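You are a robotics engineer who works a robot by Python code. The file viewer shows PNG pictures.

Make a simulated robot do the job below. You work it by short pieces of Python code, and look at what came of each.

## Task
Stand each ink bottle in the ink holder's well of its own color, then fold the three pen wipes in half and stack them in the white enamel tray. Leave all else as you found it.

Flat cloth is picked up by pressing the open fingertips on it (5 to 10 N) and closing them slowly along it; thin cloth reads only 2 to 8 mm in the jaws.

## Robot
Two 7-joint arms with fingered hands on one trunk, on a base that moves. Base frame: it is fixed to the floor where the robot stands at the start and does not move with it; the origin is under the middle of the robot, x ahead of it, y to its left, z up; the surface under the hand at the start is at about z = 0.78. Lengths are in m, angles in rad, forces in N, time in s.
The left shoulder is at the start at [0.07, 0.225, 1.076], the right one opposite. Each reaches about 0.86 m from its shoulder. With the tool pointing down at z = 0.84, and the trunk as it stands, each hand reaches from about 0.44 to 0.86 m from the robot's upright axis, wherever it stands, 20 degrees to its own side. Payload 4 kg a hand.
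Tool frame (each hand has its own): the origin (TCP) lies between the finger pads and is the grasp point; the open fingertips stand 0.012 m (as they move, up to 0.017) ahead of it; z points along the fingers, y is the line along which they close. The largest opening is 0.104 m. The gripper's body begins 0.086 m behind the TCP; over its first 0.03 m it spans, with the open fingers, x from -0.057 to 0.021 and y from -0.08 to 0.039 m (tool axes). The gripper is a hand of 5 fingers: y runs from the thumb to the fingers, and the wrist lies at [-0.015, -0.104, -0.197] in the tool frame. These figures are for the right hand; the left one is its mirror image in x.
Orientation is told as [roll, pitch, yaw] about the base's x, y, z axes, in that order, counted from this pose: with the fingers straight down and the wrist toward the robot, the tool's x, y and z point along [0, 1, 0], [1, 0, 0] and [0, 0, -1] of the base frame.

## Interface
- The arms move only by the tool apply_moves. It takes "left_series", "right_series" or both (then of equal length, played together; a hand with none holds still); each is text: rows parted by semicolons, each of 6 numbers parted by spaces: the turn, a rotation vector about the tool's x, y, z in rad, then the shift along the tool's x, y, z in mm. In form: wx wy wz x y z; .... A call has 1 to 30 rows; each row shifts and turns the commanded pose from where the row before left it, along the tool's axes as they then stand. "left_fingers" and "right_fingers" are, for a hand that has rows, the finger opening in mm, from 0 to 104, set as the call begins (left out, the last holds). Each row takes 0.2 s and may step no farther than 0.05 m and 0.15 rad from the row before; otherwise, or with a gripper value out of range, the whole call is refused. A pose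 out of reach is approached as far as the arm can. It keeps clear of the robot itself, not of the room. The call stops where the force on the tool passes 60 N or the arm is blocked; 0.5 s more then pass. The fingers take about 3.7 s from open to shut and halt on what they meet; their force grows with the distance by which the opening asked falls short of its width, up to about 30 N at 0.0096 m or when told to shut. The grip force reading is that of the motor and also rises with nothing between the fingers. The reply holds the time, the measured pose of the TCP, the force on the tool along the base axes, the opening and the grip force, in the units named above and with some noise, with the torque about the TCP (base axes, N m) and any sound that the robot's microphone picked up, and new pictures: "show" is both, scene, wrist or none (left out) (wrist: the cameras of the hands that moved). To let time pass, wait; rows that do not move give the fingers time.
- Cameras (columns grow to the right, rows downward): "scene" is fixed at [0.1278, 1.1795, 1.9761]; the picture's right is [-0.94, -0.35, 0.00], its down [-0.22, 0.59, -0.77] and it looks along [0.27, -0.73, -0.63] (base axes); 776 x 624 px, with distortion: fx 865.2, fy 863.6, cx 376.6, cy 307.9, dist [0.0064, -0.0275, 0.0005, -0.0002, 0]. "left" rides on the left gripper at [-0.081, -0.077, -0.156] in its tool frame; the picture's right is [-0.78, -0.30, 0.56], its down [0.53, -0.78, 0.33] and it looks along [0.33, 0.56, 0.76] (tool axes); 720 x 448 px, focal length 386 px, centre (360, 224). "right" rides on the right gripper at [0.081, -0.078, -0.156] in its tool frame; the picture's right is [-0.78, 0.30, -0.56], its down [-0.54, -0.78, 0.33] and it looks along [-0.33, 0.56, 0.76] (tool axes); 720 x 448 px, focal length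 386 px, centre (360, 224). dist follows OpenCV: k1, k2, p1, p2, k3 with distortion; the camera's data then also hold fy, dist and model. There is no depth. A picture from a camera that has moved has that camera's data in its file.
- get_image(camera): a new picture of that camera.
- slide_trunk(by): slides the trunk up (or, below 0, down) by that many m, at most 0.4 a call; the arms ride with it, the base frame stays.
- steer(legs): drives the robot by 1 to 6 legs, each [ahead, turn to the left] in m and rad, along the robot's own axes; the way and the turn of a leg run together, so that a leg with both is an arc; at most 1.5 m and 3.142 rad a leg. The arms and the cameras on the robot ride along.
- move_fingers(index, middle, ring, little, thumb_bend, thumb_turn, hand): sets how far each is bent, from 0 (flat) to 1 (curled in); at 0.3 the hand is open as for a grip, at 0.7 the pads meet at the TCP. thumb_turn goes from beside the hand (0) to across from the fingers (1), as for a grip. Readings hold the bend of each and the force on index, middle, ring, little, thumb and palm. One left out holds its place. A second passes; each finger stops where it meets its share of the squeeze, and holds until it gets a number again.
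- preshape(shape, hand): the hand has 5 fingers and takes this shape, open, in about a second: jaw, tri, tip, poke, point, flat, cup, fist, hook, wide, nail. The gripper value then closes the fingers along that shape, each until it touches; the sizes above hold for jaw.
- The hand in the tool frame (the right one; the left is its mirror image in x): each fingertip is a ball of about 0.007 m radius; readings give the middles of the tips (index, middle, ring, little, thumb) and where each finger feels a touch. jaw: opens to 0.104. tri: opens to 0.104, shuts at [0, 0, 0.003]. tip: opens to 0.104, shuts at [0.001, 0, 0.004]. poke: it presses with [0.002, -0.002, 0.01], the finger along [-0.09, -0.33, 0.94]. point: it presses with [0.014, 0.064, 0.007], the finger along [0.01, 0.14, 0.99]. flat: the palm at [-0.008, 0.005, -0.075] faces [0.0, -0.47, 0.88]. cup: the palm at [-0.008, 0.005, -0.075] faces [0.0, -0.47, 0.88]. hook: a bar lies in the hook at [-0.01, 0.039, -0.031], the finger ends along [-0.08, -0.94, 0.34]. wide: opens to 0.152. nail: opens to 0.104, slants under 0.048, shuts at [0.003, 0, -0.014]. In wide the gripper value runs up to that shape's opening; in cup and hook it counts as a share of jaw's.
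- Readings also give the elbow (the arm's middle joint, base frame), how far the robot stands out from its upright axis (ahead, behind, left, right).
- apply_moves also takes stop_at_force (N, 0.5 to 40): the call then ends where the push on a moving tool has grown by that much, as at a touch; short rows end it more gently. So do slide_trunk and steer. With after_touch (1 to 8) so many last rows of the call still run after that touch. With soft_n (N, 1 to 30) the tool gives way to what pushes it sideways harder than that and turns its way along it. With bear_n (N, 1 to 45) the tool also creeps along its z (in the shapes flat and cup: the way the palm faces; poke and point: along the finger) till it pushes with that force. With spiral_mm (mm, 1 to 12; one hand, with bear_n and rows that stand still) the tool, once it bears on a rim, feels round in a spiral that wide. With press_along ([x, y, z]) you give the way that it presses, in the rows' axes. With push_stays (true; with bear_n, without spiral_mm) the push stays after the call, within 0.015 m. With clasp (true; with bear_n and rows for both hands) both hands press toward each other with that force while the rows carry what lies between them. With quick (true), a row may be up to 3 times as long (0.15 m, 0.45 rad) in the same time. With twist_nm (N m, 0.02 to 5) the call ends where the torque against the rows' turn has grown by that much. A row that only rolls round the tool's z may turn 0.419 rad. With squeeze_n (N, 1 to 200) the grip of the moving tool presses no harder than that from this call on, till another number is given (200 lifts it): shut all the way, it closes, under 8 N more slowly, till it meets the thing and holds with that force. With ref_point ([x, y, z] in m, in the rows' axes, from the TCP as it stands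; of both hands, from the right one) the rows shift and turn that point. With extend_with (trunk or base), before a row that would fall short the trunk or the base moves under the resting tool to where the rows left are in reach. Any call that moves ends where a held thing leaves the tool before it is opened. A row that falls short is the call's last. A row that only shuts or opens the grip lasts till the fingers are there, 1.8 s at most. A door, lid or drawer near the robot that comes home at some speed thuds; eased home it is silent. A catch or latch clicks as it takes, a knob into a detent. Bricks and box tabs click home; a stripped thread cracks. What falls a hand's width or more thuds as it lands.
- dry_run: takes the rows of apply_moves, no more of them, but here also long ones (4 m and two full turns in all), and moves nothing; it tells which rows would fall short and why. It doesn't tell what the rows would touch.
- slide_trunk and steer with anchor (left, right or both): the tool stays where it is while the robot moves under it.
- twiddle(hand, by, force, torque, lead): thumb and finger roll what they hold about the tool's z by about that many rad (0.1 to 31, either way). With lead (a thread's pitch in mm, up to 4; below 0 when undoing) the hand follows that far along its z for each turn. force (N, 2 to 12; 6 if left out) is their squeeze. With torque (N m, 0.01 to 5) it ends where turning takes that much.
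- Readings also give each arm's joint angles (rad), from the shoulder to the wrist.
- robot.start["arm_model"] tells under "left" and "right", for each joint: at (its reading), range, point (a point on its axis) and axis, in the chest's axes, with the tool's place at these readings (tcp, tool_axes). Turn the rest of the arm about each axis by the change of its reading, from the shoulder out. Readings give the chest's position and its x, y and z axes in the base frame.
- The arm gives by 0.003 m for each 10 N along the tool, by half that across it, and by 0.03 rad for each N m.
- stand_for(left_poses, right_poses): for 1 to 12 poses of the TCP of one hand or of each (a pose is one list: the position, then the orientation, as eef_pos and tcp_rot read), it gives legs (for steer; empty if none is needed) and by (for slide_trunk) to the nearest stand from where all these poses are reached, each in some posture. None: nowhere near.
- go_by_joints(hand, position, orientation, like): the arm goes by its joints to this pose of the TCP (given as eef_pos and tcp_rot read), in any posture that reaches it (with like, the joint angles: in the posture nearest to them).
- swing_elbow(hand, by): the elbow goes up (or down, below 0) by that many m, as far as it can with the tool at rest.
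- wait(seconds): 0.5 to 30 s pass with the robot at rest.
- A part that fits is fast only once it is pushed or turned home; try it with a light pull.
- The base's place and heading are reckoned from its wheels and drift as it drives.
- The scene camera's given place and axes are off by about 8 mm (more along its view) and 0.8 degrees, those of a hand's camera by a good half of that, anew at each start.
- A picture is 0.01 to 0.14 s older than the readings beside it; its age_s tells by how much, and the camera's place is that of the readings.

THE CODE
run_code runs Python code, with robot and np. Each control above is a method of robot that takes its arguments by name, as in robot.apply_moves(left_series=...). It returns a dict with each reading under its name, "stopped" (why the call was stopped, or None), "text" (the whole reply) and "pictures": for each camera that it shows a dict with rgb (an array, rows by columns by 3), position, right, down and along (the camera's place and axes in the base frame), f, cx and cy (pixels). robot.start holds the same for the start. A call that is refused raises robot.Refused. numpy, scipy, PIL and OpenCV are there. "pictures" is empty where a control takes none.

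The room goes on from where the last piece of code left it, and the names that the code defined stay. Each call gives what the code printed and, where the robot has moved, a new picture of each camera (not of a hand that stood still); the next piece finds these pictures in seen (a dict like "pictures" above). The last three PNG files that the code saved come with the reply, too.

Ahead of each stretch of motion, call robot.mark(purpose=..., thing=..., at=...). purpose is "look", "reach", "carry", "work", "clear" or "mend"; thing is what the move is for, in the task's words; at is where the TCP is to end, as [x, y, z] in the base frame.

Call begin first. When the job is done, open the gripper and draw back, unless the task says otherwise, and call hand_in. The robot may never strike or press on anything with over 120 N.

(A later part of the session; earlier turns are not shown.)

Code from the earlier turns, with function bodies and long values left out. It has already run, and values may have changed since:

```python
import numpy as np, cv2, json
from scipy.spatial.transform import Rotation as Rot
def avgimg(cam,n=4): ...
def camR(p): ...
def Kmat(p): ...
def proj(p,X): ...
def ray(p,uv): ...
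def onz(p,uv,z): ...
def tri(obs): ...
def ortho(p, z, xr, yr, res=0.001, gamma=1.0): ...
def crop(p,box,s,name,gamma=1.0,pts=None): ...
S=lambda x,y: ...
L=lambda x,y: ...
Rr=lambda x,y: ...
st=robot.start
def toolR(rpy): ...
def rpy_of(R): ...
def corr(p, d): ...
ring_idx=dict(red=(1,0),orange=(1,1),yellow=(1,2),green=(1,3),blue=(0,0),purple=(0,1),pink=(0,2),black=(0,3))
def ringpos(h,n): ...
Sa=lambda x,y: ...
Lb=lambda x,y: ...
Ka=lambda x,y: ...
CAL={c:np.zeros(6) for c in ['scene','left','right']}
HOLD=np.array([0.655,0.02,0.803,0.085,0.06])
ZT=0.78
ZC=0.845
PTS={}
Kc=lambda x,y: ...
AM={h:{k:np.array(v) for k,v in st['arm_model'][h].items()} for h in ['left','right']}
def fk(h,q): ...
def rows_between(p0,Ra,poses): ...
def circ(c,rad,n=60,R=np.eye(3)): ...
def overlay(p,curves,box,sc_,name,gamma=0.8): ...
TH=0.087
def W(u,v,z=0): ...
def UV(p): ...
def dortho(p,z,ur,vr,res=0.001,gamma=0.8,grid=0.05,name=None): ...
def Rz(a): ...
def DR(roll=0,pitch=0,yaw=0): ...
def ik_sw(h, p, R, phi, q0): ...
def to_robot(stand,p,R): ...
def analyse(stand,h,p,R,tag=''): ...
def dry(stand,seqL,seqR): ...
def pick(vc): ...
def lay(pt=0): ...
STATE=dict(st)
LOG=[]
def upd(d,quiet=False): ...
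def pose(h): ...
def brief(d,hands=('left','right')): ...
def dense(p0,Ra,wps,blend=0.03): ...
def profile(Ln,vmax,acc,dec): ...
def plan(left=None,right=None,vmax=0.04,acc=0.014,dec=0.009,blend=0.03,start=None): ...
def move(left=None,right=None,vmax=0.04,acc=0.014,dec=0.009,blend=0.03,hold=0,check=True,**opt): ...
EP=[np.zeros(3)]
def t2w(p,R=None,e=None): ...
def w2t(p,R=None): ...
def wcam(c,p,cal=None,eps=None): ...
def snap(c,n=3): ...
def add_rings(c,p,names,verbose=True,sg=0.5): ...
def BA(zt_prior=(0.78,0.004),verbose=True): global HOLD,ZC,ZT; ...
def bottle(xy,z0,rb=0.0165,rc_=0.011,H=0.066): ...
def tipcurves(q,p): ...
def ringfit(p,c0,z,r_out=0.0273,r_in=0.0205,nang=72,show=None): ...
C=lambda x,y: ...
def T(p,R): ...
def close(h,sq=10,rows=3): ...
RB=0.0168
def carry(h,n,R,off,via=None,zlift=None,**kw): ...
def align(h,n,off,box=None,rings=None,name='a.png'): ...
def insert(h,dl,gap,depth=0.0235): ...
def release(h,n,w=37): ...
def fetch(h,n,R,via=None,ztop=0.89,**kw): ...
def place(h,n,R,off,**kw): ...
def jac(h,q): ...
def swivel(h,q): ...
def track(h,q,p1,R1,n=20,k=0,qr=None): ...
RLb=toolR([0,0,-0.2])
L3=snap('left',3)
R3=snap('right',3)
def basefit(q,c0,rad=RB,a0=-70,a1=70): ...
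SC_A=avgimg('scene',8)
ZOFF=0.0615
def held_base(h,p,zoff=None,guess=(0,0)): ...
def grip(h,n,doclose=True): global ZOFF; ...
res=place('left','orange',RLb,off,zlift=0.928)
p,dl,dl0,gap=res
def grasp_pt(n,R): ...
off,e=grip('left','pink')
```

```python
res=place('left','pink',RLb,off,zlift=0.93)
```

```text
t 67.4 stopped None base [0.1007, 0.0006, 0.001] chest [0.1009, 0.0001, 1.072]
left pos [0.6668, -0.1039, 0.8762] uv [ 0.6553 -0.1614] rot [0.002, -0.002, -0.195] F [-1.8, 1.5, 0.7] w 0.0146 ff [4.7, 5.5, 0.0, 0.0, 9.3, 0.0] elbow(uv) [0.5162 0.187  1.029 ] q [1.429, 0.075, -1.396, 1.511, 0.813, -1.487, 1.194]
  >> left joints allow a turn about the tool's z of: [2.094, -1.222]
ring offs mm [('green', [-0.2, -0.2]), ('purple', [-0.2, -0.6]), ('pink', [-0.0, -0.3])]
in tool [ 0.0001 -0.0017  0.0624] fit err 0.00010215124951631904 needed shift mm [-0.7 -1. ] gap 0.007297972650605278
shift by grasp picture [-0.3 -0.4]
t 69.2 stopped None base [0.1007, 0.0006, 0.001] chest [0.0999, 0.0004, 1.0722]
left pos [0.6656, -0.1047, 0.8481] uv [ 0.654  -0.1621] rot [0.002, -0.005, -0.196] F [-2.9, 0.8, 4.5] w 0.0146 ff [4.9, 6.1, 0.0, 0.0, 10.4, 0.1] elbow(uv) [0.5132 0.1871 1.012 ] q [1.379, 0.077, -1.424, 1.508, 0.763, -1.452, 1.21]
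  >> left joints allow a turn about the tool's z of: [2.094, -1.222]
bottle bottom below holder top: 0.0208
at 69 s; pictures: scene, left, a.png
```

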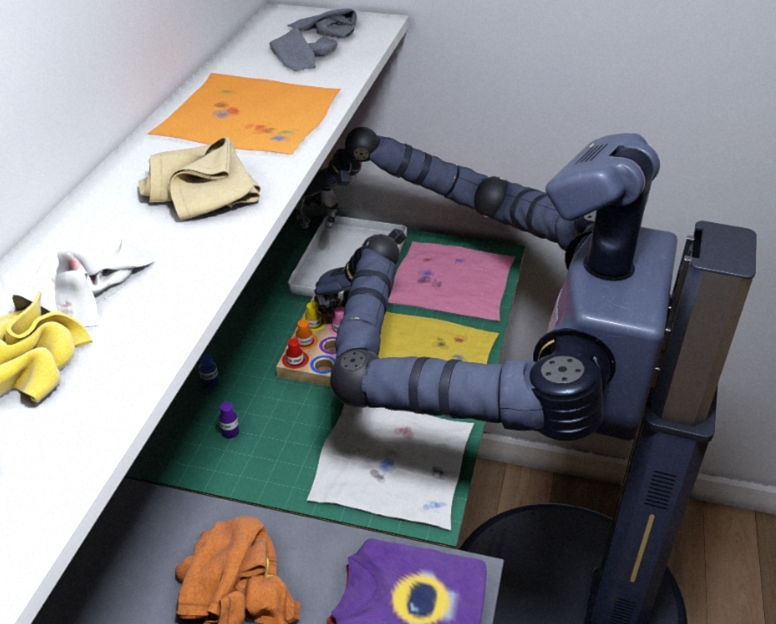

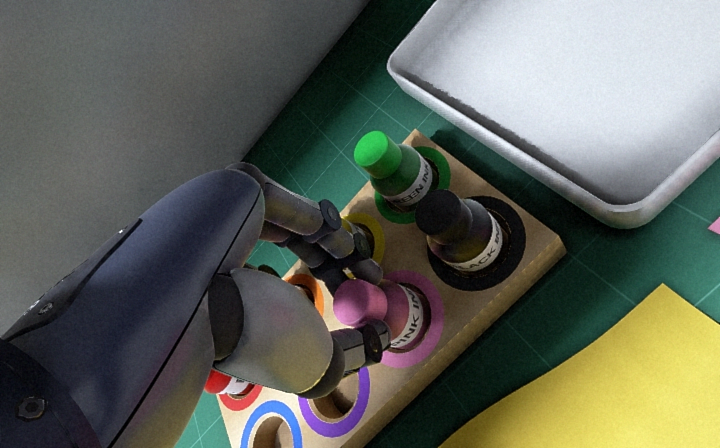

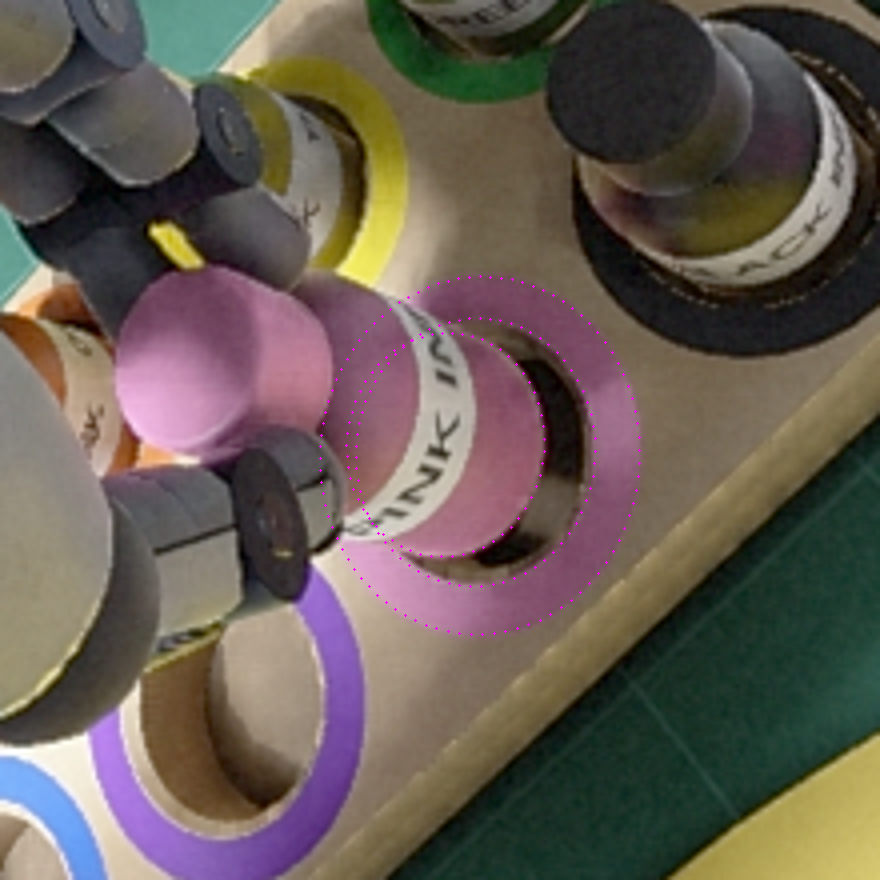

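```python
DZ=0.0
def grasp_pt(n,R): 
    c=PTS['cap_'+n].copy(); c[2]=ZC-0.004+DZ; return c+R@np.array([0,0.0005,0])
d=release('left','pink',36); print(pose('left')[0])
DZ=0.002
d=fetch('left','purple',RLb,ztop=0.894)
off,e=grip('left','purple')
```

```text
released: w 0.0347 [0.0, 0.0, 0.1, 0.0, 0.0, 0.0] None
[ 0.6659 -0.105   0.8482]
t 74.7 stopped None base [0.1007, 0.0006, 0.001] chest [0.1007, 0.0002, 1.072]
left pos [0.7648, 0.22, 0.8409] uv [0.781  0.1527] rot [0.0, 0.0, -0.206] F [-0.3, 2.5, 0.6] w 0.0348 ff [0.0, 0.0, 0.0, 0.0, 0.1, 0.0] elbow(uv) [0.4515 0.4003 1.009 ] q [1.295, 0.756, -1.251, 1.494, 1.04, -1.112, 0.546]
  >> left joints allow a turn about the tool's z of: [1.571, -2.269]
t 76.4 stopped None base [0.1007, 0.0006, 0.001] chest [0.1007, 0.0002, 1.072]
left pos [0.7646, 0.22, 0.8412] uv [0.7808 0.1527] rot [0.002, 0.0, -0.206] F [-0.5, 2.7, 0.7] w 0.0143 ff [4.2, 3.5, 0.0, 0.0, 8.1, 0.1] elbow(uv) [0.4515 0.4003 1.009 ] q [1.295, 0.757, -1.253, 1.496, 1.04, -1.114, 0.548]
  >> left joints allow a turn about the tool's z of: [1.571, -2.269]
tips [[-0.0105, 0.0124, 0.0035], [0.0088, 0.0142, 0.0035], [0.001, -0.0167, 0.0037]]
base [0.7618 0.2193 0.7805] was [0.7613 0.2194] in tool [-0.0006 -0.0022  0.0607] 0.00010997227293114455
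at 76 s; pictures: scene, left, g.png
```

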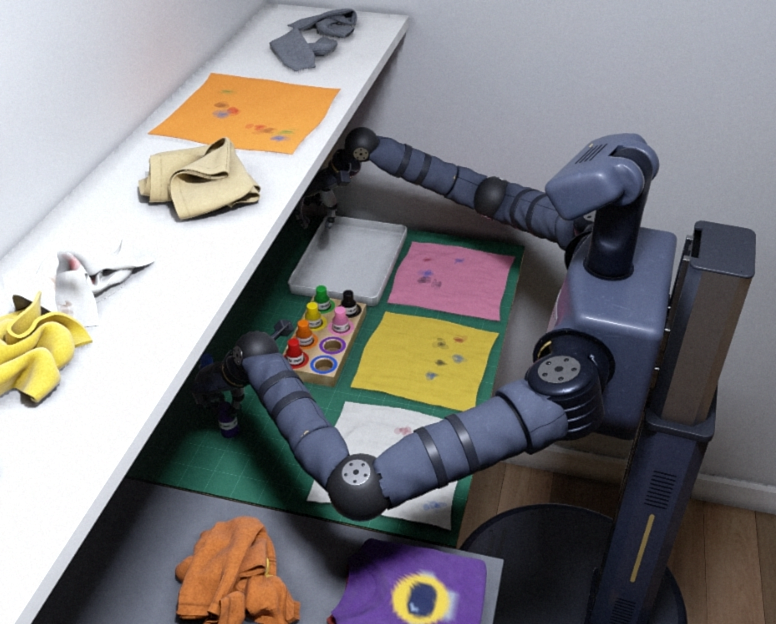

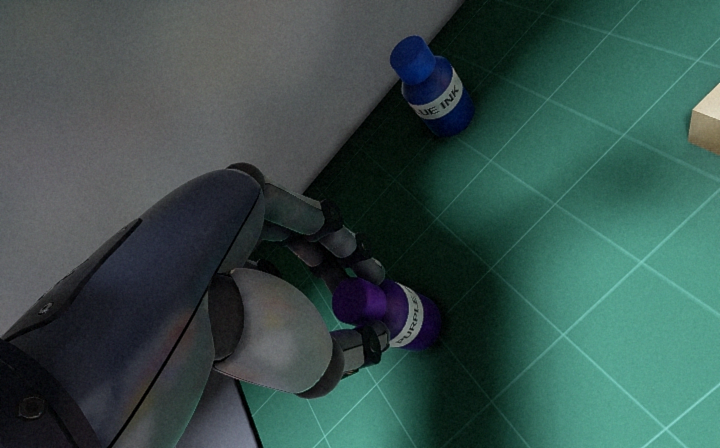

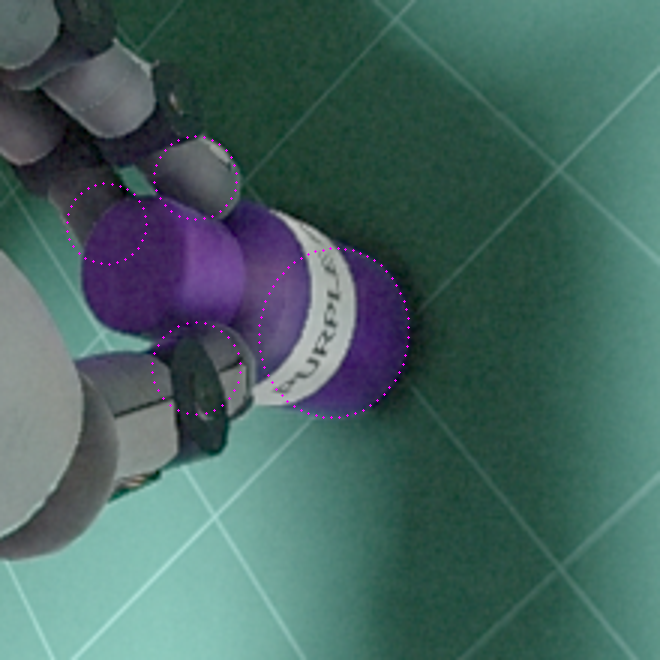

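```python
res=place('left','purple',RLb,off,via=[[0.652,0.055,0.893]])
```

```text
t 79.3 stopped None base [0.1007, 0.0006, 0.001] chest [0.1008, 0.0001, 1.073]
left pos [0.6631, -0.0447, 0.8759] uv [ 0.6567 -0.1021] rot [-0.002, 0.004, -0.195] F [-1.6, -0.2, -1.5] w 0.0129 ff [5.3, 4.1, 0.0, 0.0, 9.9, 0.1] elbow(uv) [0.5142 0.2442 1.022 ] q [1.4, 0.25, -1.365, 1.674, 0.829, -1.496, 1.168]
  >> left joints allow a turn about the tool's z of: [2.443, -1.92]
ring offs mm [('yellow', [-0.3, -0.1]), ('blue', [-0.2, -0.5]), ('purple', [-0.1, -0.3]), ('pink', [-0.1, -0.1]), ('black', [-0.1, -0.1])]
in tool [ 0.0001 -0.0024  0.0607] fit err 0.00018330796484990197 needed shift mm [-1.  -0.5] gap 0.008712422964074373
shift by grasp picture [-1.   0.5]
t 81.4 stopped stopped in row 7 (left hand): the force on the tool changed by as much as was asked; the commanded pose now lies on the row's line, as far along as the tool got base [0.1007, 0.0006, 0.001] chest [0.1006, 0.0001, 1.0729]
left pos [0.6617, -0.0454, 0.8471] uv [ 0.6553 -0.1027] rot [-0.002, 0.004, -0.195] F [-0.9, 0.8, 0.8] w 0.0143 ff [5.5, 4.9, 0.0, 0.1, 10.7, 0.0] elbow(uv) [0.5113 0.2455 1.005 ] q [1.349, 0.251, -1.393, 1.674, 0.775, -1.463, 1.182]
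  >> left joints allow a turn about the tool's z of: [2.443, -1.92]
  >> stopped in row 7 (left hand): the force on the tool changed by as much as was asked; the commanded pose now lies on the row's line, as far along as the tool got
bottle bottom below holder top: 0.0201
at 81 s; pictures: scene, left, a.png
```

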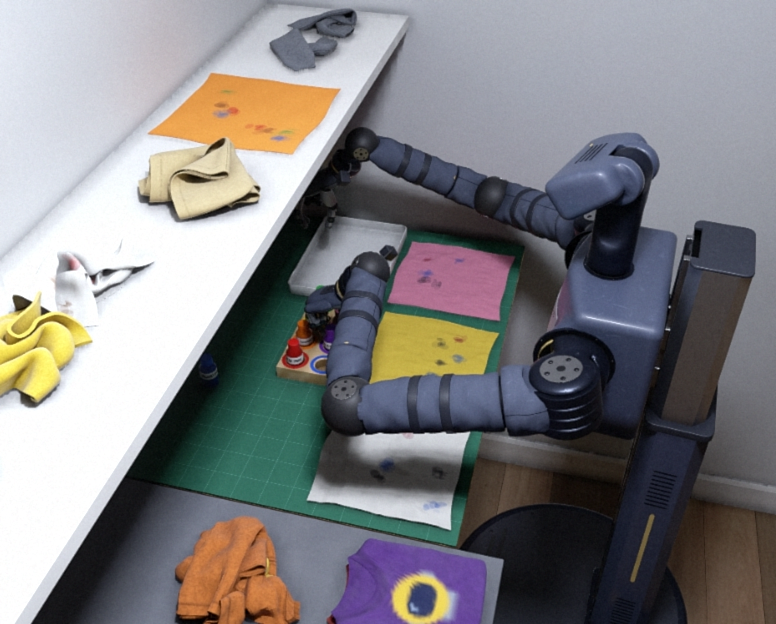

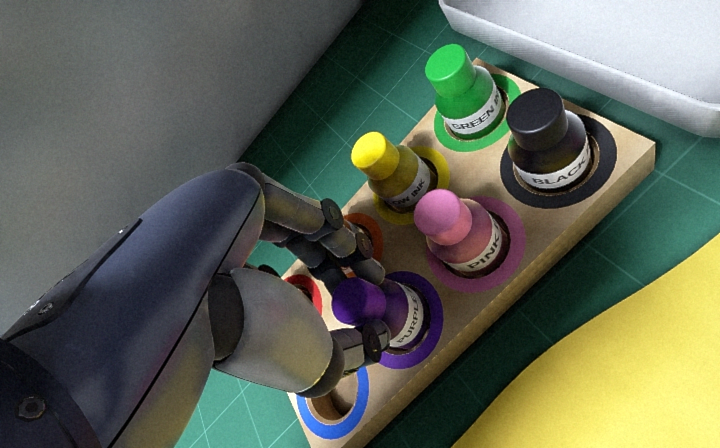

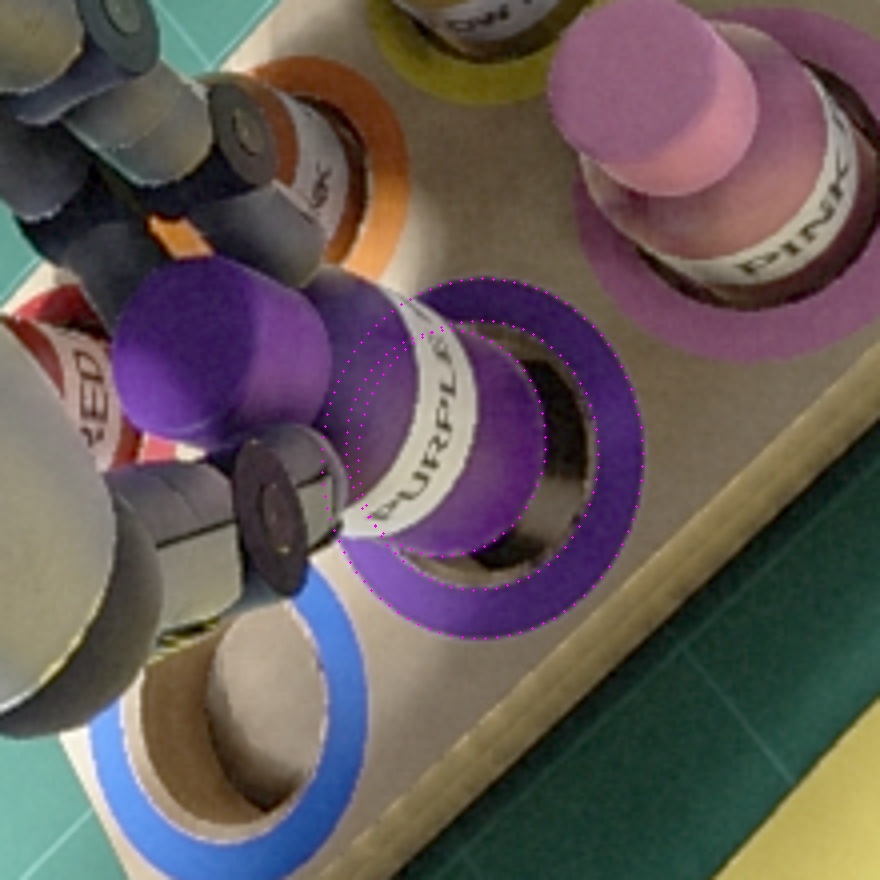

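```python
q=corr(R3,CAL['right']); P_,R_=R3['tool']; o_=R_.T@(q['position']-P_)
for n,uv in dict(pip=(384,188),pip_out=(390,175),dip=(352,219),mcp=(462,152)).items():
    v=R_.T@ray(q,uv); print(n,[np.round(o_+v*(x-o_[0])/v[0],4) for x in (0.012,0.019)])
q=wcam('left',L3); print('wall',[UV(onz(q,np.array([200+x/3,y/3]),ZT))[:2] for x,y in [(525,5),(385,185),(260,335)]])
```

```text
pip [array([ 0.012 ,  0.0529, -0.0179]), array([ 0.019 ,  0.0391, -0.0324])]
pip_out [array([ 0.012 ,  0.0615, -0.0194]), array([ 0.019 ,  0.0468, -0.0338])]
dip [array([0.012 , 0.0433, 0.0072]), array([ 0.019 ,  0.0305, -0.0099])]
mcp [array([ 0.012 ,  0.041 , -0.0733]), array([ 0.019 ,  0.0285, -0.082 ])]
wall [array([ 0.9286, -0.1385]), array([ 0.9258, -0.0563]), array([0.9279, 0.0179])]
at 81 s; pictures: none, as the robot has not moved
```

```python
def held_base(h,p,zoff=None,guess=None):
    q=wcam(h,p); P,R=t2w(*p['tool']); c0=P.copy() if guess is None else P+R@guess; c0[2]=P[2]-ZOFF
    c,e=basefit(q,c0); return c,R.T@(c-P),e
def align(h,n,off,box=None,rings=None,name='a.png'):
    p=snap(h,3); q=wcam(h,p); c,off2,e=held_base(h,p,guess=off)
    wl=ringpos(HOLD,n); offs=[]
    for m in (rings or ring_idx):
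        X=ringpos(HOLD,m); f=ringfit(q,X,X[2])
        if f is not None and f[3]>=80 and f[4]<0.00015 and abs(f[1]-0.0273)<0.0005 and np.linalg.norm(f[0]-X)<0.004: offs.append((m,(f[0]-X)[:2],1/(0.03+np.linalg.norm(X-wl))**2))
    print('ring offs mm',[(m,np.round(x*1000,1).tolist()) for m,x,_ in offs])
    if offs: wl=wl+np.r_[np.average([x for _,x,_ in offs],0,[w for *_,w in offs]),0]
    dl=(wl-c)[:2]; print('in tool',off2,'fit err',e,'needed shift mm',np.round(dl*1000,1),'gap',c[2]-wl[2])
    uv=proj(q,c)[0]; box=box or (int(uv[0]-110),int(uv[1]-110),int(uv[0]+110),int(uv[1]+110))
    overlay(q,[circ(c,RB),circ(wl,0.0273,90),circ(wl,0.0205,70)],box,4,name,0.65)
    return p,dl,c[2]-wl[2],[m for m,_,_ in offs]
RBl=toolR([0,-0.1,0.1]); DZ=0.0003
def grasp_pt(n,R): 
    c=PTS['cap_'+n].copy(); c[2]=ZC-0.004+DZ; return c
d=release('left','purple',35)
d=fetch('left','blue',RBl,ztop=0.892)
print(d['left_finger forces'])
off,e=grip('left','blue')
```

```text
released: w 0.0333 [0.0, 0.0, 0.1, 0.0, 0.0, 0.0] None
t 86.2 stopped None base [0.1007, 0.0006, 0.001] chest [0.1009, 0.0001, 1.0725]
left pos [0.8619, 0.1119, 0.8429] uv [0.8684 0.0366] rot [0.002, -0.101, 0.098] F [-0.9, 1.2, 0.2] w 0.0333 ff [0.1, 0.0, 0.0, 0.1, 0.0, 0.0] elbow(uv) [0.5122 0.2565 1.016 ] q [1.379, 0.284, -1.33, 1.016, 0.745, -1.126, 0.915]
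  >> left joints allow a turn about the tool's z of: [1.222, -0.873]
[0.1, 0.0, 0.0, 0.1, 0.0, 0.0]
t 87.7 stopped None base [0.1007, 0.0006, 0.001] chest [0.1009, 0.0001, 1.0725]
left pos [0.862, 0.1123, 0.8429] uv [0.8685 0.037 ] rot [0.002, -0.101, 0.098] F [-0.5, 1.5, -0.1] w 0.0141 ff [4.3, 4.3, 0.1, 0.0, 9.3, 0.0] elbow(uv) [0.5122 0.2565 1.016 ] q [1.379, 0.284, -1.33, 1.016, 0.745, -1.126, 0.913]
  >> left joints allow a turn about the tool's z of: [1.222, -0.873]
tips [[-0.0086, 0.0151, 0.004], [0.0095, 0.015, 0.0038], [0.0003, -0.0153, 0.0027]]
base [0.8623 0.1118 0.7805] was [0.8603 0.1109] in tool [ 0.0001 -0.0054  0.0622] 0.00010856298234627158
at 88 s; pictures: scene, left, g.png
```

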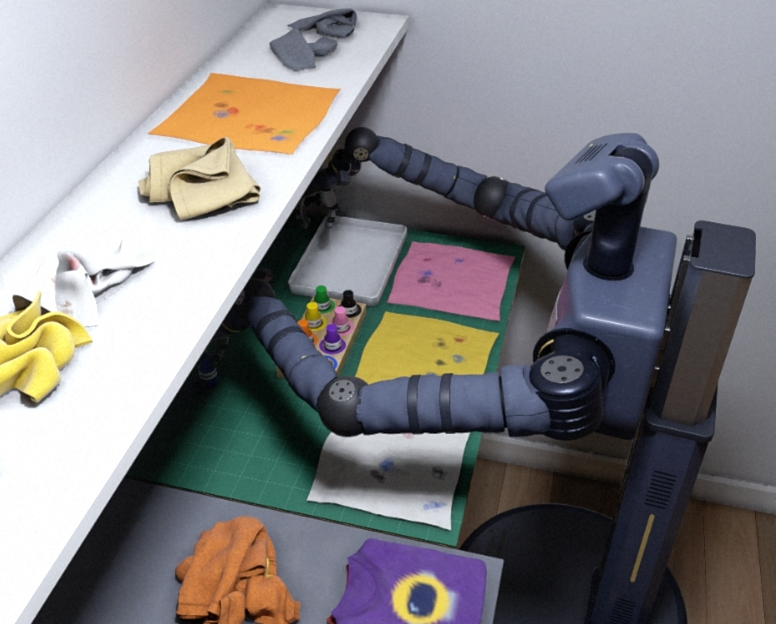

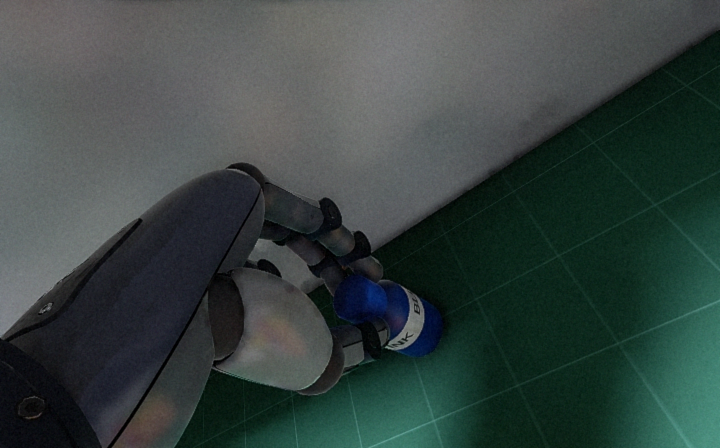

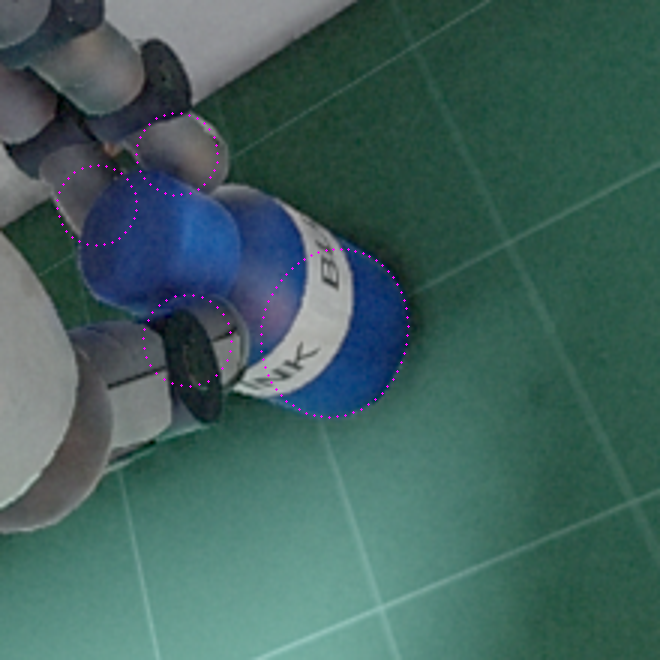

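```python
res=place('left','blue',toolR([0,-0.1,-0.05]),off,via=[[0.672,0.09,0.895]])
```

```text
t 90.5 stopped None base [0.1007, 0.0006, 0.001] chest [0.1009, 0.0001, 1.0721]
left pos [0.6543, 0.015, 0.877] uv [ 0.6531 -0.0419] rot [0.0, -0.101, -0.042] F [-1.6, 0.6, -0.2] w 0.0155 ff [4.6, 4.7, 0.0, 0.0, 9.1, 0.0] elbow(uv) [0.5035 0.2944 1.013 ] q [1.365, 0.401, -1.368, 1.89, 0.691, -1.592, 1.339]
  >> left joints allow a turn about the tool's z of: [3.84, -1.92]
ring offs mm [('red', [0.3, -0.5]), ('orange', [0.2, -0.1]), ('yellow', [0.4, -0.1]), ('blue', [0.4, -0.2]), ('purple', [0.4, -0.1]), ('pink', [0.4, -0.0])]
in tool [ 0.0005 -0.0061  0.0621] fit err 0.00015083689573538832 needed shift mm [ 0.5 -0.5] gap 0.008102516369245638
shift by grasp picture [-0.6  0.2]
t 92.3 stopped None base [0.1007, 0.0006, 0.001] chest [0.1003, 0.0001, 1.0722]
left pos [0.6537, 0.0145, 0.8478] uv [ 0.6525 -0.0424] rot [-0.002, -0.105, -0.04] F [-2.9, 0.7, 4.5] w 0.0162 ff [5.8, 5.4, 0.0, 0.0, 9.8, 0.0] elbow(uv) [0.4996 0.2957 0.996 ] q [1.311, 0.405, -1.4, 1.885, 0.627, -1.555, 1.358]
  >> left joints allow a turn about the tool's z of: [3.84, -1.92]
bottle bottom below holder top: 0.0211
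at 92 s; pictures: scene, left, a.png
```

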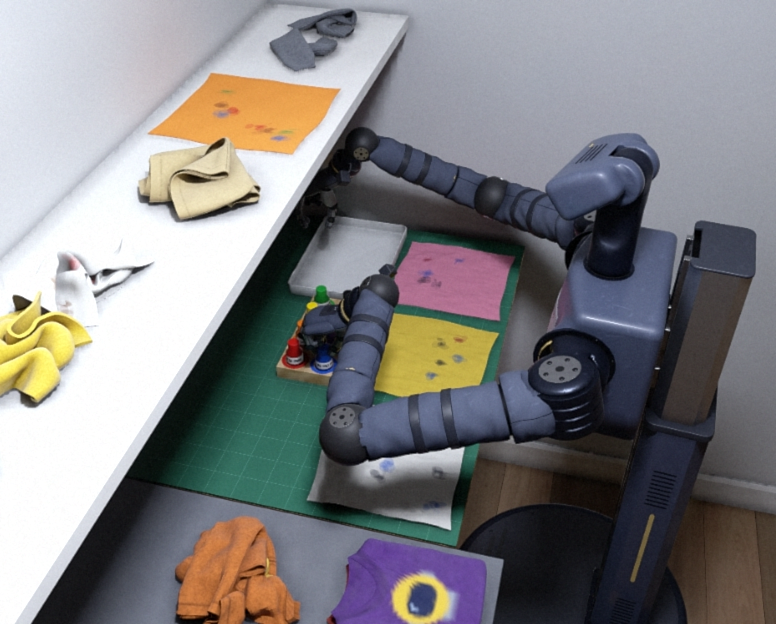

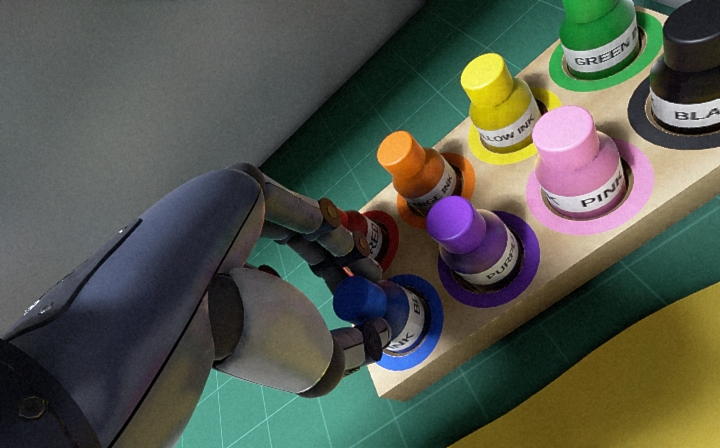

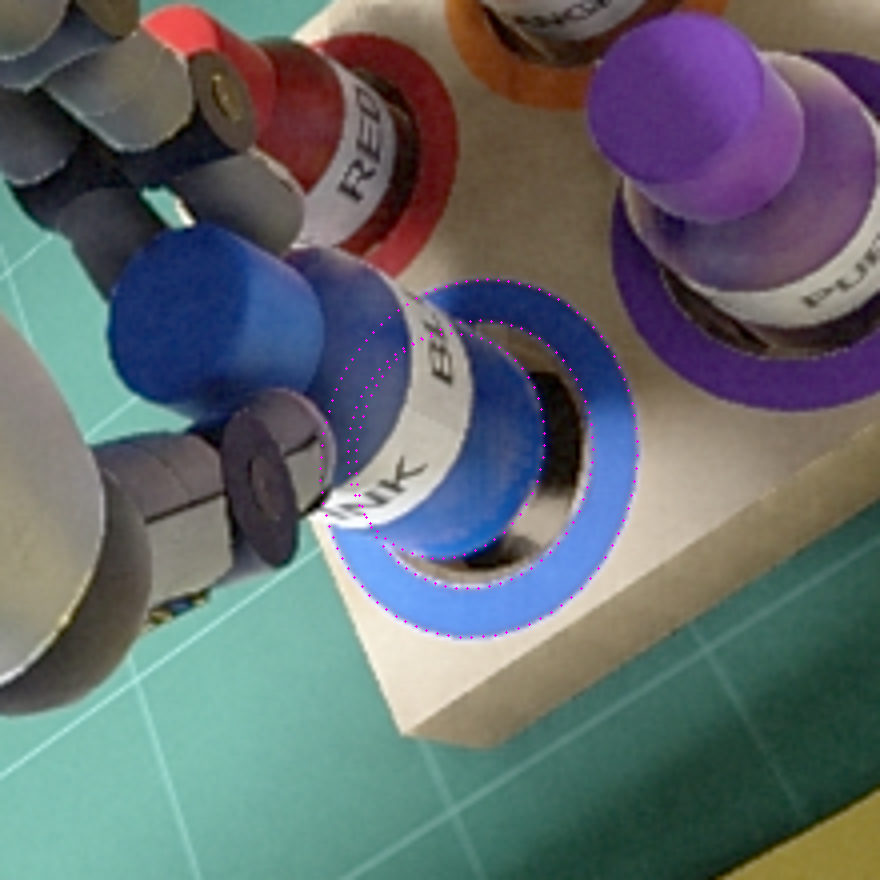

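```python
QS={}
for h in ['left','right']:
    Q=[np.array(st[h+'_joint angles'])]
    for x in LOG:
        q=np.array(x[h+'_joint angles'])
        if np.abs(q-Q[-1]).max()>0.1: Q.append(q)
    QS[h]=Q; qq=Q[0].copy(); print(h)
    for a,b in zip(Q[:-1],Q[1:]):
        t,R,P,_=fk(h,b); qp=track(h,a,t,R); qq=track(h,qq,t,R); J=jac(h,b)[0]; nv=np.linalg.svd(J)[2][-1]; nv*=np.sign(nv[0])
        print(np.round(t,3),'swivel %.1f  pinv %.1f chain %.1f'%(swivel(h,b),swivel(h,qp),swivel(h,qq)),'null.(q-q0) %.3f'%(nv@(b-Q[0])),'elbow',np.round(P[3]-P[1],3))
sc=wcam('scene',SC_A)
dortho(sc,ZT,(0.28,0.85),(-0.62,0.32),0.00065,name='a.png')
```

```text
left
[ 0.512  0.098 -0.197] swivel 78.3  pinv 78.0 chain 78.0 null.(q-q0) 0.009 elbow [ 0.256  0.202 -0.054]
[ 0.624 -0.102 -0.201] swivel 76.3  pinv 76.3 chain 76.0 null.(q-q0) -0.087 elbow [ 0.328 -0.012 -0.042]
[ 0.724  0.312 -0.237] swivel 72.5  pinv 75.7 chain 75.5 null.(q-q0) -0.023 elbow [ 0.255  0.2   -0.065]
[ 0.621 -0.043 -0.202] swivel 76.5  pinv 73.0 chain 76.3 null.(q-q0) -0.054 elbow [ 0.324  0.048 -0.048]
[ 0.686  0.114 -0.232] swivel 75.0  pinv 76.9 chain 76.7 null.(q-q0) -0.064 elbow [ 0.293  0.138 -0.066]
[ 0.566 -0.104 -0.196] swivel 77.6  pinv 74.6 chain 76.5 null.(q-q0) -0.059 elbow [ 0.328  0.005 -0.043]
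[ 0.664  0.219 -0.23 ] swivel 77.0  pinv 79.4 chain 78.4 null.(q-q0) -0.012 elbow [ 0.245  0.213 -0.063]
[ 0.562 -0.045 -0.197] swivel 76.7  pinv 75.0 chain 76.6 null.(q-q0) -0.058 elbow [ 0.321  0.063 -0.051]
[ 0.761  0.111 -0.229] swivel 75.6  pinv 76.9 chain 76.8 null.(q-q0) -0.103 elbow [ 0.317  0.074 -0.057]
[ 0.553  0.014 -0.195] swivel 77.2  pinv 76.4 chain 77.6 null.(q-q0) -0.061 elbow [ 0.306  0.111 -0.06 ]
right
[ 0.7   -0.135 -0.15 ] swivel 56.6  pinv 57.9 chain 57.9 null.(q-q0) -0.074 elbow [ 0.301 -0.115 -0.073]
[ 0.736 -0.133 -0.232] swivel 55.9  pinv 56.7 chain 58.0 null.(q-q0) -0.099 elbow [ 0.301 -0.091 -0.101]
[ 0.629 -0.16  -0.199] swivel 59.3  pinv 58.9 chain 60.9 null.(q-q0) -0.074 elbow [ 0.257 -0.173 -0.115]
[ 0.749 -0.052 -0.232] swivel 54.0  pinv 55.7 chain 57.3 null.(q-q0) -0.150 elbow [ 0.318 -0.02  -0.087]
[ 0.614  0.019 -0.2  ] swivel 56.6  pinv 55.2 chain 58.6 null.(q-q0) -0.155 elbow [ 0.307 -0.042 -0.115]
[ 0.738  0.016 -0.232] swivel 53.1  pinv 55.3 chain 57.2 null.(q-q0) -0.186 elbow [ 0.319  0.028 -0.081]
[ 0.571 -0.165 -0.2  ] swivel 59.1  pinv 58.2 chain 62.6 null.(q-q0) -0.136 elbow [ 0.231 -0.198 -0.13 ]
[ 0.7   -0.31  -0.159] swivel 52.9  pinv 54.2 chain 57.6 null.(q-q0) -0.136 elbow [ 0.254 -0.195 -0.083]
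at 92 s; pictures: a.png
```

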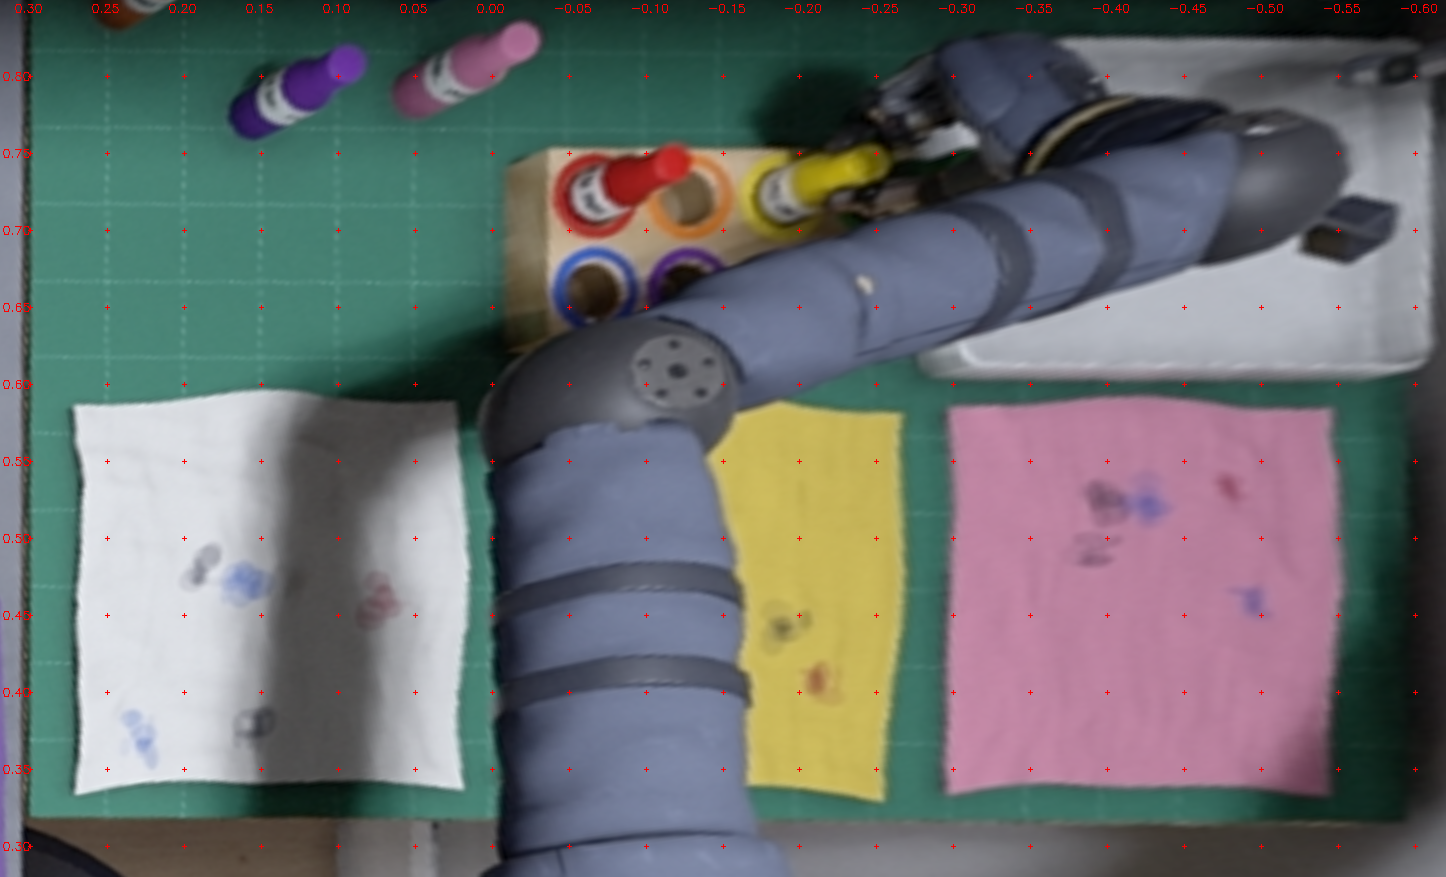

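```python
class Sim:
    def __init__(s):
        s.q={h:np.array(STATE[h+'_joint angles'],float) for h in('left','right')}
        c=t2w(np.array(STATE['chest position'])); ax=np.array(STATE['chest axes'])[0]
        s.b=np.array([c[0],c[1],np.arctan2(ax[1],ax[0])+EP[-1][2],c[2]]); s.reset()
    def reset(s): s.m={h:dict(mg=9,j=0,wall=9,shelf=9,low=9,dmax=0,dmin=9,err=0) for h in s.q}; s.cam=9
    def tw(s,p): return Rz(s.b[2])@p+[s.b[0],s.b[1],s.b[3]]
    def pose(s,h): t,R,_,_=fk(h,s.q[h]); return s.tw(t),Rz(s.b[2])@R
    def rec(s):
        cams={}
        for h,q in s.q.items():
            t,R,P,_=fk(h,q); m=s.m[h]; mg=np.minimum(q-AM[h]['range'][:,0],AM[h]['range'][:,1]-q)
            if mg.min()<m['mg']: m['mg'],m['j']=mg.min(),mg.argmin()+1
            E,Wr,Sh=[UV(s.tw(P[i])) for i in(3,5,1)]; sg=1 if h=='left' else -1
            side=UV(s.tw(t+R@[sg*0.058,0,-0.06])); cams[h]=t+R@[-sg*0.081,-0.078,-0.16]
            m['wall']=min(m['wall'],E[1]-0.05+0.594,Wr[1]-0.045+0.594,side[1]+0.594,Sh[1]-0.07+0.594)
            for X in(E,Wr): m['shelf']=min(m['shelf'],np.hypot(max(0,0.61-X[0]),max(0,1.29-X[2]))-0.05)
            m['low']=min(m['low'],E[2]-0.05); d=np.linalg.norm(P[5]-P[1]); m['dmax']=max(m['dmax'],d); m['dmin']=min(m['dmin'],d)
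        s.cam=min(s.cam,np.linalg.norm(cams['left']-cams['right']))
    def toward(s,h,p,R,n=1):
        pp=Rz(-s.b[2])@(p-[s.b[0],s.b[1],s.b[3]]); s.q[h]=track(h,s.q[h],pp,Rz(-s.b[2])@R,n)
        s.m[h]['err']=max(s.m[h]['err'],np.linalg.norm(fk(h,s.q[h])[0]-pp))
    def go(s,left=None,right=None,blend=0.03,tag=''):
        D={}
        for h,w in(('left',left),('right',right)):
            if w is not None: p0,Ra=s.pose(h); D[h]=(Ra,)+dense(p0,Ra,w,blend)
        n=int(max(v[2][-1] for v in D.values())/0.015)+2
        for f in np.linspace(0,1,n)[1:]:
            for h,(Ra,X,sl) in D.items():
                y=np.array([np.interp(f*sl[-1],sl,X[:,k]) for k in range(6)]); s.toward(h,y[:3],Rot.from_rotvec(y[3:]/0.33).as_matrix()@Ra,2)
            s.rec()
        s.rep(tag)
    def base(s,ahead=0,turn=0,dz=0,anchor=False,tag=''):
        Ps={h:s.pose(h) for h in s.q}; n=15
        for i in range(n):
            a=s.b[2]+turn/n/2; s.b+=[ahead/n*np.cos(a),ahead/n*np.sin(a),turn/n,dz/n]
            if anchor:
                for h in s.q: s.toward(h,*Ps[h],2)
            s.rec()
        s.rep(tag+' base %s'%np.round(s.b,3))
    def swing(s,h,dz):
        z0=fk(h,s.q[h])[2][3][2]; t0,Ra,_,_=fk(h,s.q[h])
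        for i in range(400):
            J,t,R,P=jac(h,s.q[h]); nv=np.linalg.svd(J)[2][-1]
            g=fk(h,s.q[h]+1e-4*nv)[2][3][2]-P[3][2]
            if abs(P[3][2]-z0)>=abs(dz) or abs(g)<1e-6: break
            s.q[h]=track(h,s.q[h]+0.01*nv*np.sign(g*dz),t0,Ra,1); s.rec()
        s.rep('swing')
    def rep(s,tag):
        print(tag.ljust(14),' || '.join('%s mg %.2f(j%d) sw %.0f wall %.3f shelf %.2f low %.2f d %.2f-%.3f%s'%(h[0],m['mg'],m['j'],swivel(h,s.q[h]),m['wall'],m['shelf'],m['low'],m['dmin'],m['dmax'],' ERR' if m['err']>0.002 else '') for h,m in s.m.items()),'cam %.3f'%s.cam); s.reset()
RCL=DR(0,-0.015,-0.2); RCR=DR(0,-0.015,0.0); HS=0.096
def pair(u,v,z,rot=0,hs=HS,pt=0,rl=0):
    c=W(u,v,z); e=Rz(TH+rot)@np.array([0,1.,0]); Rr_=Rz(TH+rot)@Rot.from_euler('xy',[rl,pt]).as_matrix()@Rz(-TH)
    return (c+hs*e,Rr_@RCL),(c-hs*e,Rr_@RCR)
def pp(*a): 
    x=[pair(*w) for w in a]; return dict(left=[i[0] for i in x],right=[i[1] for i in x])
def laysim(m):
    m.go(**pp((0.53,-0.42,0.92)),tag='to tray front')
    m.go(**pp((0.60,-0.42,0.885),(0.68,-0.42,0.875),(0.75,-0.42,0.80)),tag='lay')
    m.go(**pp((0.775,-0.42,0.82),(0.74,-0.42,0.89)),tag='clear')
m=Sim(); m.rec(); m.rep('now')
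p,R=m.pose('left'); m.go(left=[(p+[0,0,0.05],R),(W(0.60,0.24,0.90),RCL)],right=[(W(0.62,0.045,0.92),RCR)],tag='gather')
m.base(dz=0.12,tag='trunk',anchor=True); m.base(-0.06,0.0,tag='back'); m.swing('right',-0.07)
m.go(**pp((0.464,0.143,0.85),(0.464,0.143,0.795)),tag='white'); m.go(**pp((0.47,0.143,0.92)),tag='lift')
m.base(0.11,-0.25,tag='to L'); print([UV(m.pose(h)[0]) for h in m.q]); laysim(m)
m.base(-0.11,0.25,tag='to Y'); print([UV(m.pose(h)[0]) for h in m.q])
m.go(**pp((0.464,-0.137,0.87),(0.464,-0.137,0.795)),tag='yellow'); m.go(**pp((0.464,-0.137,0.92)),tag='lift')
m.base(0.11,-0.25,tag='to L'); print([UV(m.pose(h)[0]) for h in m.q]); laysim(m)
m.go(**pp((0.462,-0.42,0.87),(0.462,-0.42,0.795)),tag='pink'); m.go(**pp((0.47,-0.42,0.92)),tag='lift'); laysim(m)
```

```text
now            l mg 0.45(j6) sw 77 wall 0.537 shelf 0.22 low 0.95 d 0.41-0.409 || r mg 0.64(j6) sw 53 wall 0.089 shelf 0.13 low 0.94 d 0.54-0.543 cam 0.249
gather         l mg 0.27(j4) sw 83 wall 0.537 shelf 0.17 low 0.95 d 0.32-0.408 || r mg 0.10(j6) sw 56 wall 0.089 shelf 0.13 low 0.91 d 0.43-0.534 cam 0.064
trunk base [ 0.099  0.    -0.     1.192] l mg 0.28(j4) sw 92 wall 0.734 shelf 0.17 low 1.01 d 0.32-0.331 || r mg 0.12(j6) sw 57 wall 0.285 shelf 0.15 low 0.92 d 0.45-0.459 cam 0.064
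back base [ 0.039  0.    -0.     1.192] l mg 0.33(j4) sw 92 wall 0.734 shelf 0.18 low 1.10 d 0.33-0.331 || r mg 0.31(j6) sw 57 wall 0.286 shelf 0.15 low 0.98 d 0.46-0.459 cam 0.064
swing          l mg 0.33(j4) sw 92 wall 0.739 shelf 0.21 low 1.10 d 0.33-0.331 || r mg 0.23(j6) sw 29 wall 0.291 shelf 0.18 low 0.91 d 0.46-0.459 cam 0.064
white          l mg 0.18(j4) sw 101 wall 0.739 shelf 0.22 low 1.07 d 0.29-0.323 || r mg 0.21(j6) sw 27 wall 0.291 shelf 0.20 low 0.85 d 0.41-0.451 cam 0.050
lift           l mg 0.07(j4) sw 94 wall 0.739 shelf 0.25 low 1.08 d 0.26-0.306 || r mg 0.04(j6) sw 27 wall 0.291 shelf 0.25 low 0.85 d 0.39-0.421 cam 0.050
to L base [ 0.148 -0.013 -0.25   1.192] l mg 0.07(j4) sw 94 wall 0.687 shelf 0.14 low 1.12 d 0.26-0.258 || r mg 0.04(j6) sw 27 wall 0.261 shelf 0.17 low 0.88 d 0.39-0.389 cam 0.050
[array([0.6238, 0.1018, 0.92  ]), array([ 0.5763, -0.0842,  0.92  ])]
to tray front  l mg 0.05(j4) sw 65 wall 0.261 shelf 0.14 low 1.00 d 0.25-0.479 || r mg 0.05(j6) sw 52 wall 0.015 shelf 0.18 low 0.87 d 0.32-0.399 cam 0.048
lay            l mg 0.17(j6) sw 69 wall 0.261 shelf 0.17 low 1.01 d 0.48-0.610 || r mg 0.63(j4) sw 35 wall 0.018 shelf 0.17 low 0.93 d 0.41-0.605 cam 0.050
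clear          l mg 0.23(j2) sw 70 wall 0.261 shelf 0.15 low 1.01 d 0.58-0.614 || r mg 0.69(j4) sw 36 wall 0.018 shelf 0.15 low 0.97 d 0.57-0.612 cam 0.050
to Y base [ 0.039  0.    -0.     1.192] l mg 0.31(j2) sw 70 wall 0.272 shelf 0.15 low 1.04 d 0.58-0.581 || r mg 0.82(j2) sw 36 wall 0.029 shelf 0.15 low 0.97 d 0.57-0.573 cam 0.050
[array([ 0.688 , -0.1448,  0.89  ]), array([ 0.7355, -0.3308,  0.89  ])]
yellow         l mg 0.35(j2) sw 70 wall 0.420 shelf 0.16 low 0.96 d 0.35-0.569 || r mg 0.24(j4) sw 42 wall 0.119 shelf 0.16 low 0.87 d 0.31-0.559 cam 0.050
lift           l mg 0.24(j6) sw 70 wall 0.544 shelf 0.25 low 0.96 d 0.33-0.371 || r mg 0.14(j4) sw 40 wall 0.120 shelf 0.26 low 0.87 d 0.28-0.327 cam 0.050
to L base [ 0.148 -0.013 -0.25   1.192] l mg 0.24(j6) sw 70 wall 0.441 shelf 0.18 low 1.01 d 0.33-0.330 || r mg 0.14(j4) sw 40 wall 0.077 shelf 0.23 low 0.89 d 0.28-0.279 cam 0.050
[array([ 0.5487, -0.168 ,  0.92  ]), array([ 0.5012, -0.354 ,  0.92  ])]
to tray front  l mg 0.13(j6) sw 65 wall 0.261 shelf 0.18 low 1.00 d 0.34-0.479 || r mg 0.17(j4) sw 49 wall 0.018 shelf 0.21 low 0.89 d 0.28-0.399 cam 0.048
lay            l mg 0.17(j6) sw 70 wall 0.261 shelf 0.17 low 1.01 d 0.48-0.610 || r mg 0.63(j4) sw 33 wall 0.018 shelf 0.17 low 0.93 d 0.41-0.605 cam 0.050
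clear          l mg 0.23(j2) sw 70 wall 0.261 shelf 0.15 low 1.01 d 0.58-0.614 || r mg 0.69(j4) sw 34 wall 0.018 shelf 0.15 low 0.97 d 0.57-0.612 cam 0.050
pink           l mg 0.12(j6) sw 63 wall 0.261 shelf 0.16 low 0.95 d 0.48-0.572 || r mg 0.50(j4) sw 58 wall 0.018 shelf 0.16 low 0.92 d 0.38-0.561 cam 0.050
lift           l mg 0.02(j6) sw 63 wall 0.261 shelf 0.20 low 0.96 d 0.46-0.494 || r mg 0.43(j4) sw 57 wall 0.016 shelf 0.25 low 0.92 d 0.36-0.394 cam 0.050
to tray front  l mg 0.04(j6) sw 65 wall 0.261 shelf 0.19 low 1.00 d 0.47-0.479 || r mg 0.47(j4) sw 52 wall 0.013 shelf 0.21 low 0.95 d 0.37-0.399 cam 0.050
lay            l mg 0.17(j6) sw 69 wall 0.261 shelf 0.17 low 1.01 d 0.48-0.610 || r mg 0.63(j4) sw 35 wall 0.018 shelf 0.17 low 0.93 d 0.41-0.605 cam 0.050
clear          l mg 0.23(j2) sw 69 wall 0.261 shelf 0.15 low 1.01 d 0.58-0.614 || r mg 0.69(j4) sw 36 wall 0.018 shelf 0.15 low 0.97 d 0.57-0.612 cam 0.050
at 92 s; pictures: none, as the robot has not moved
```

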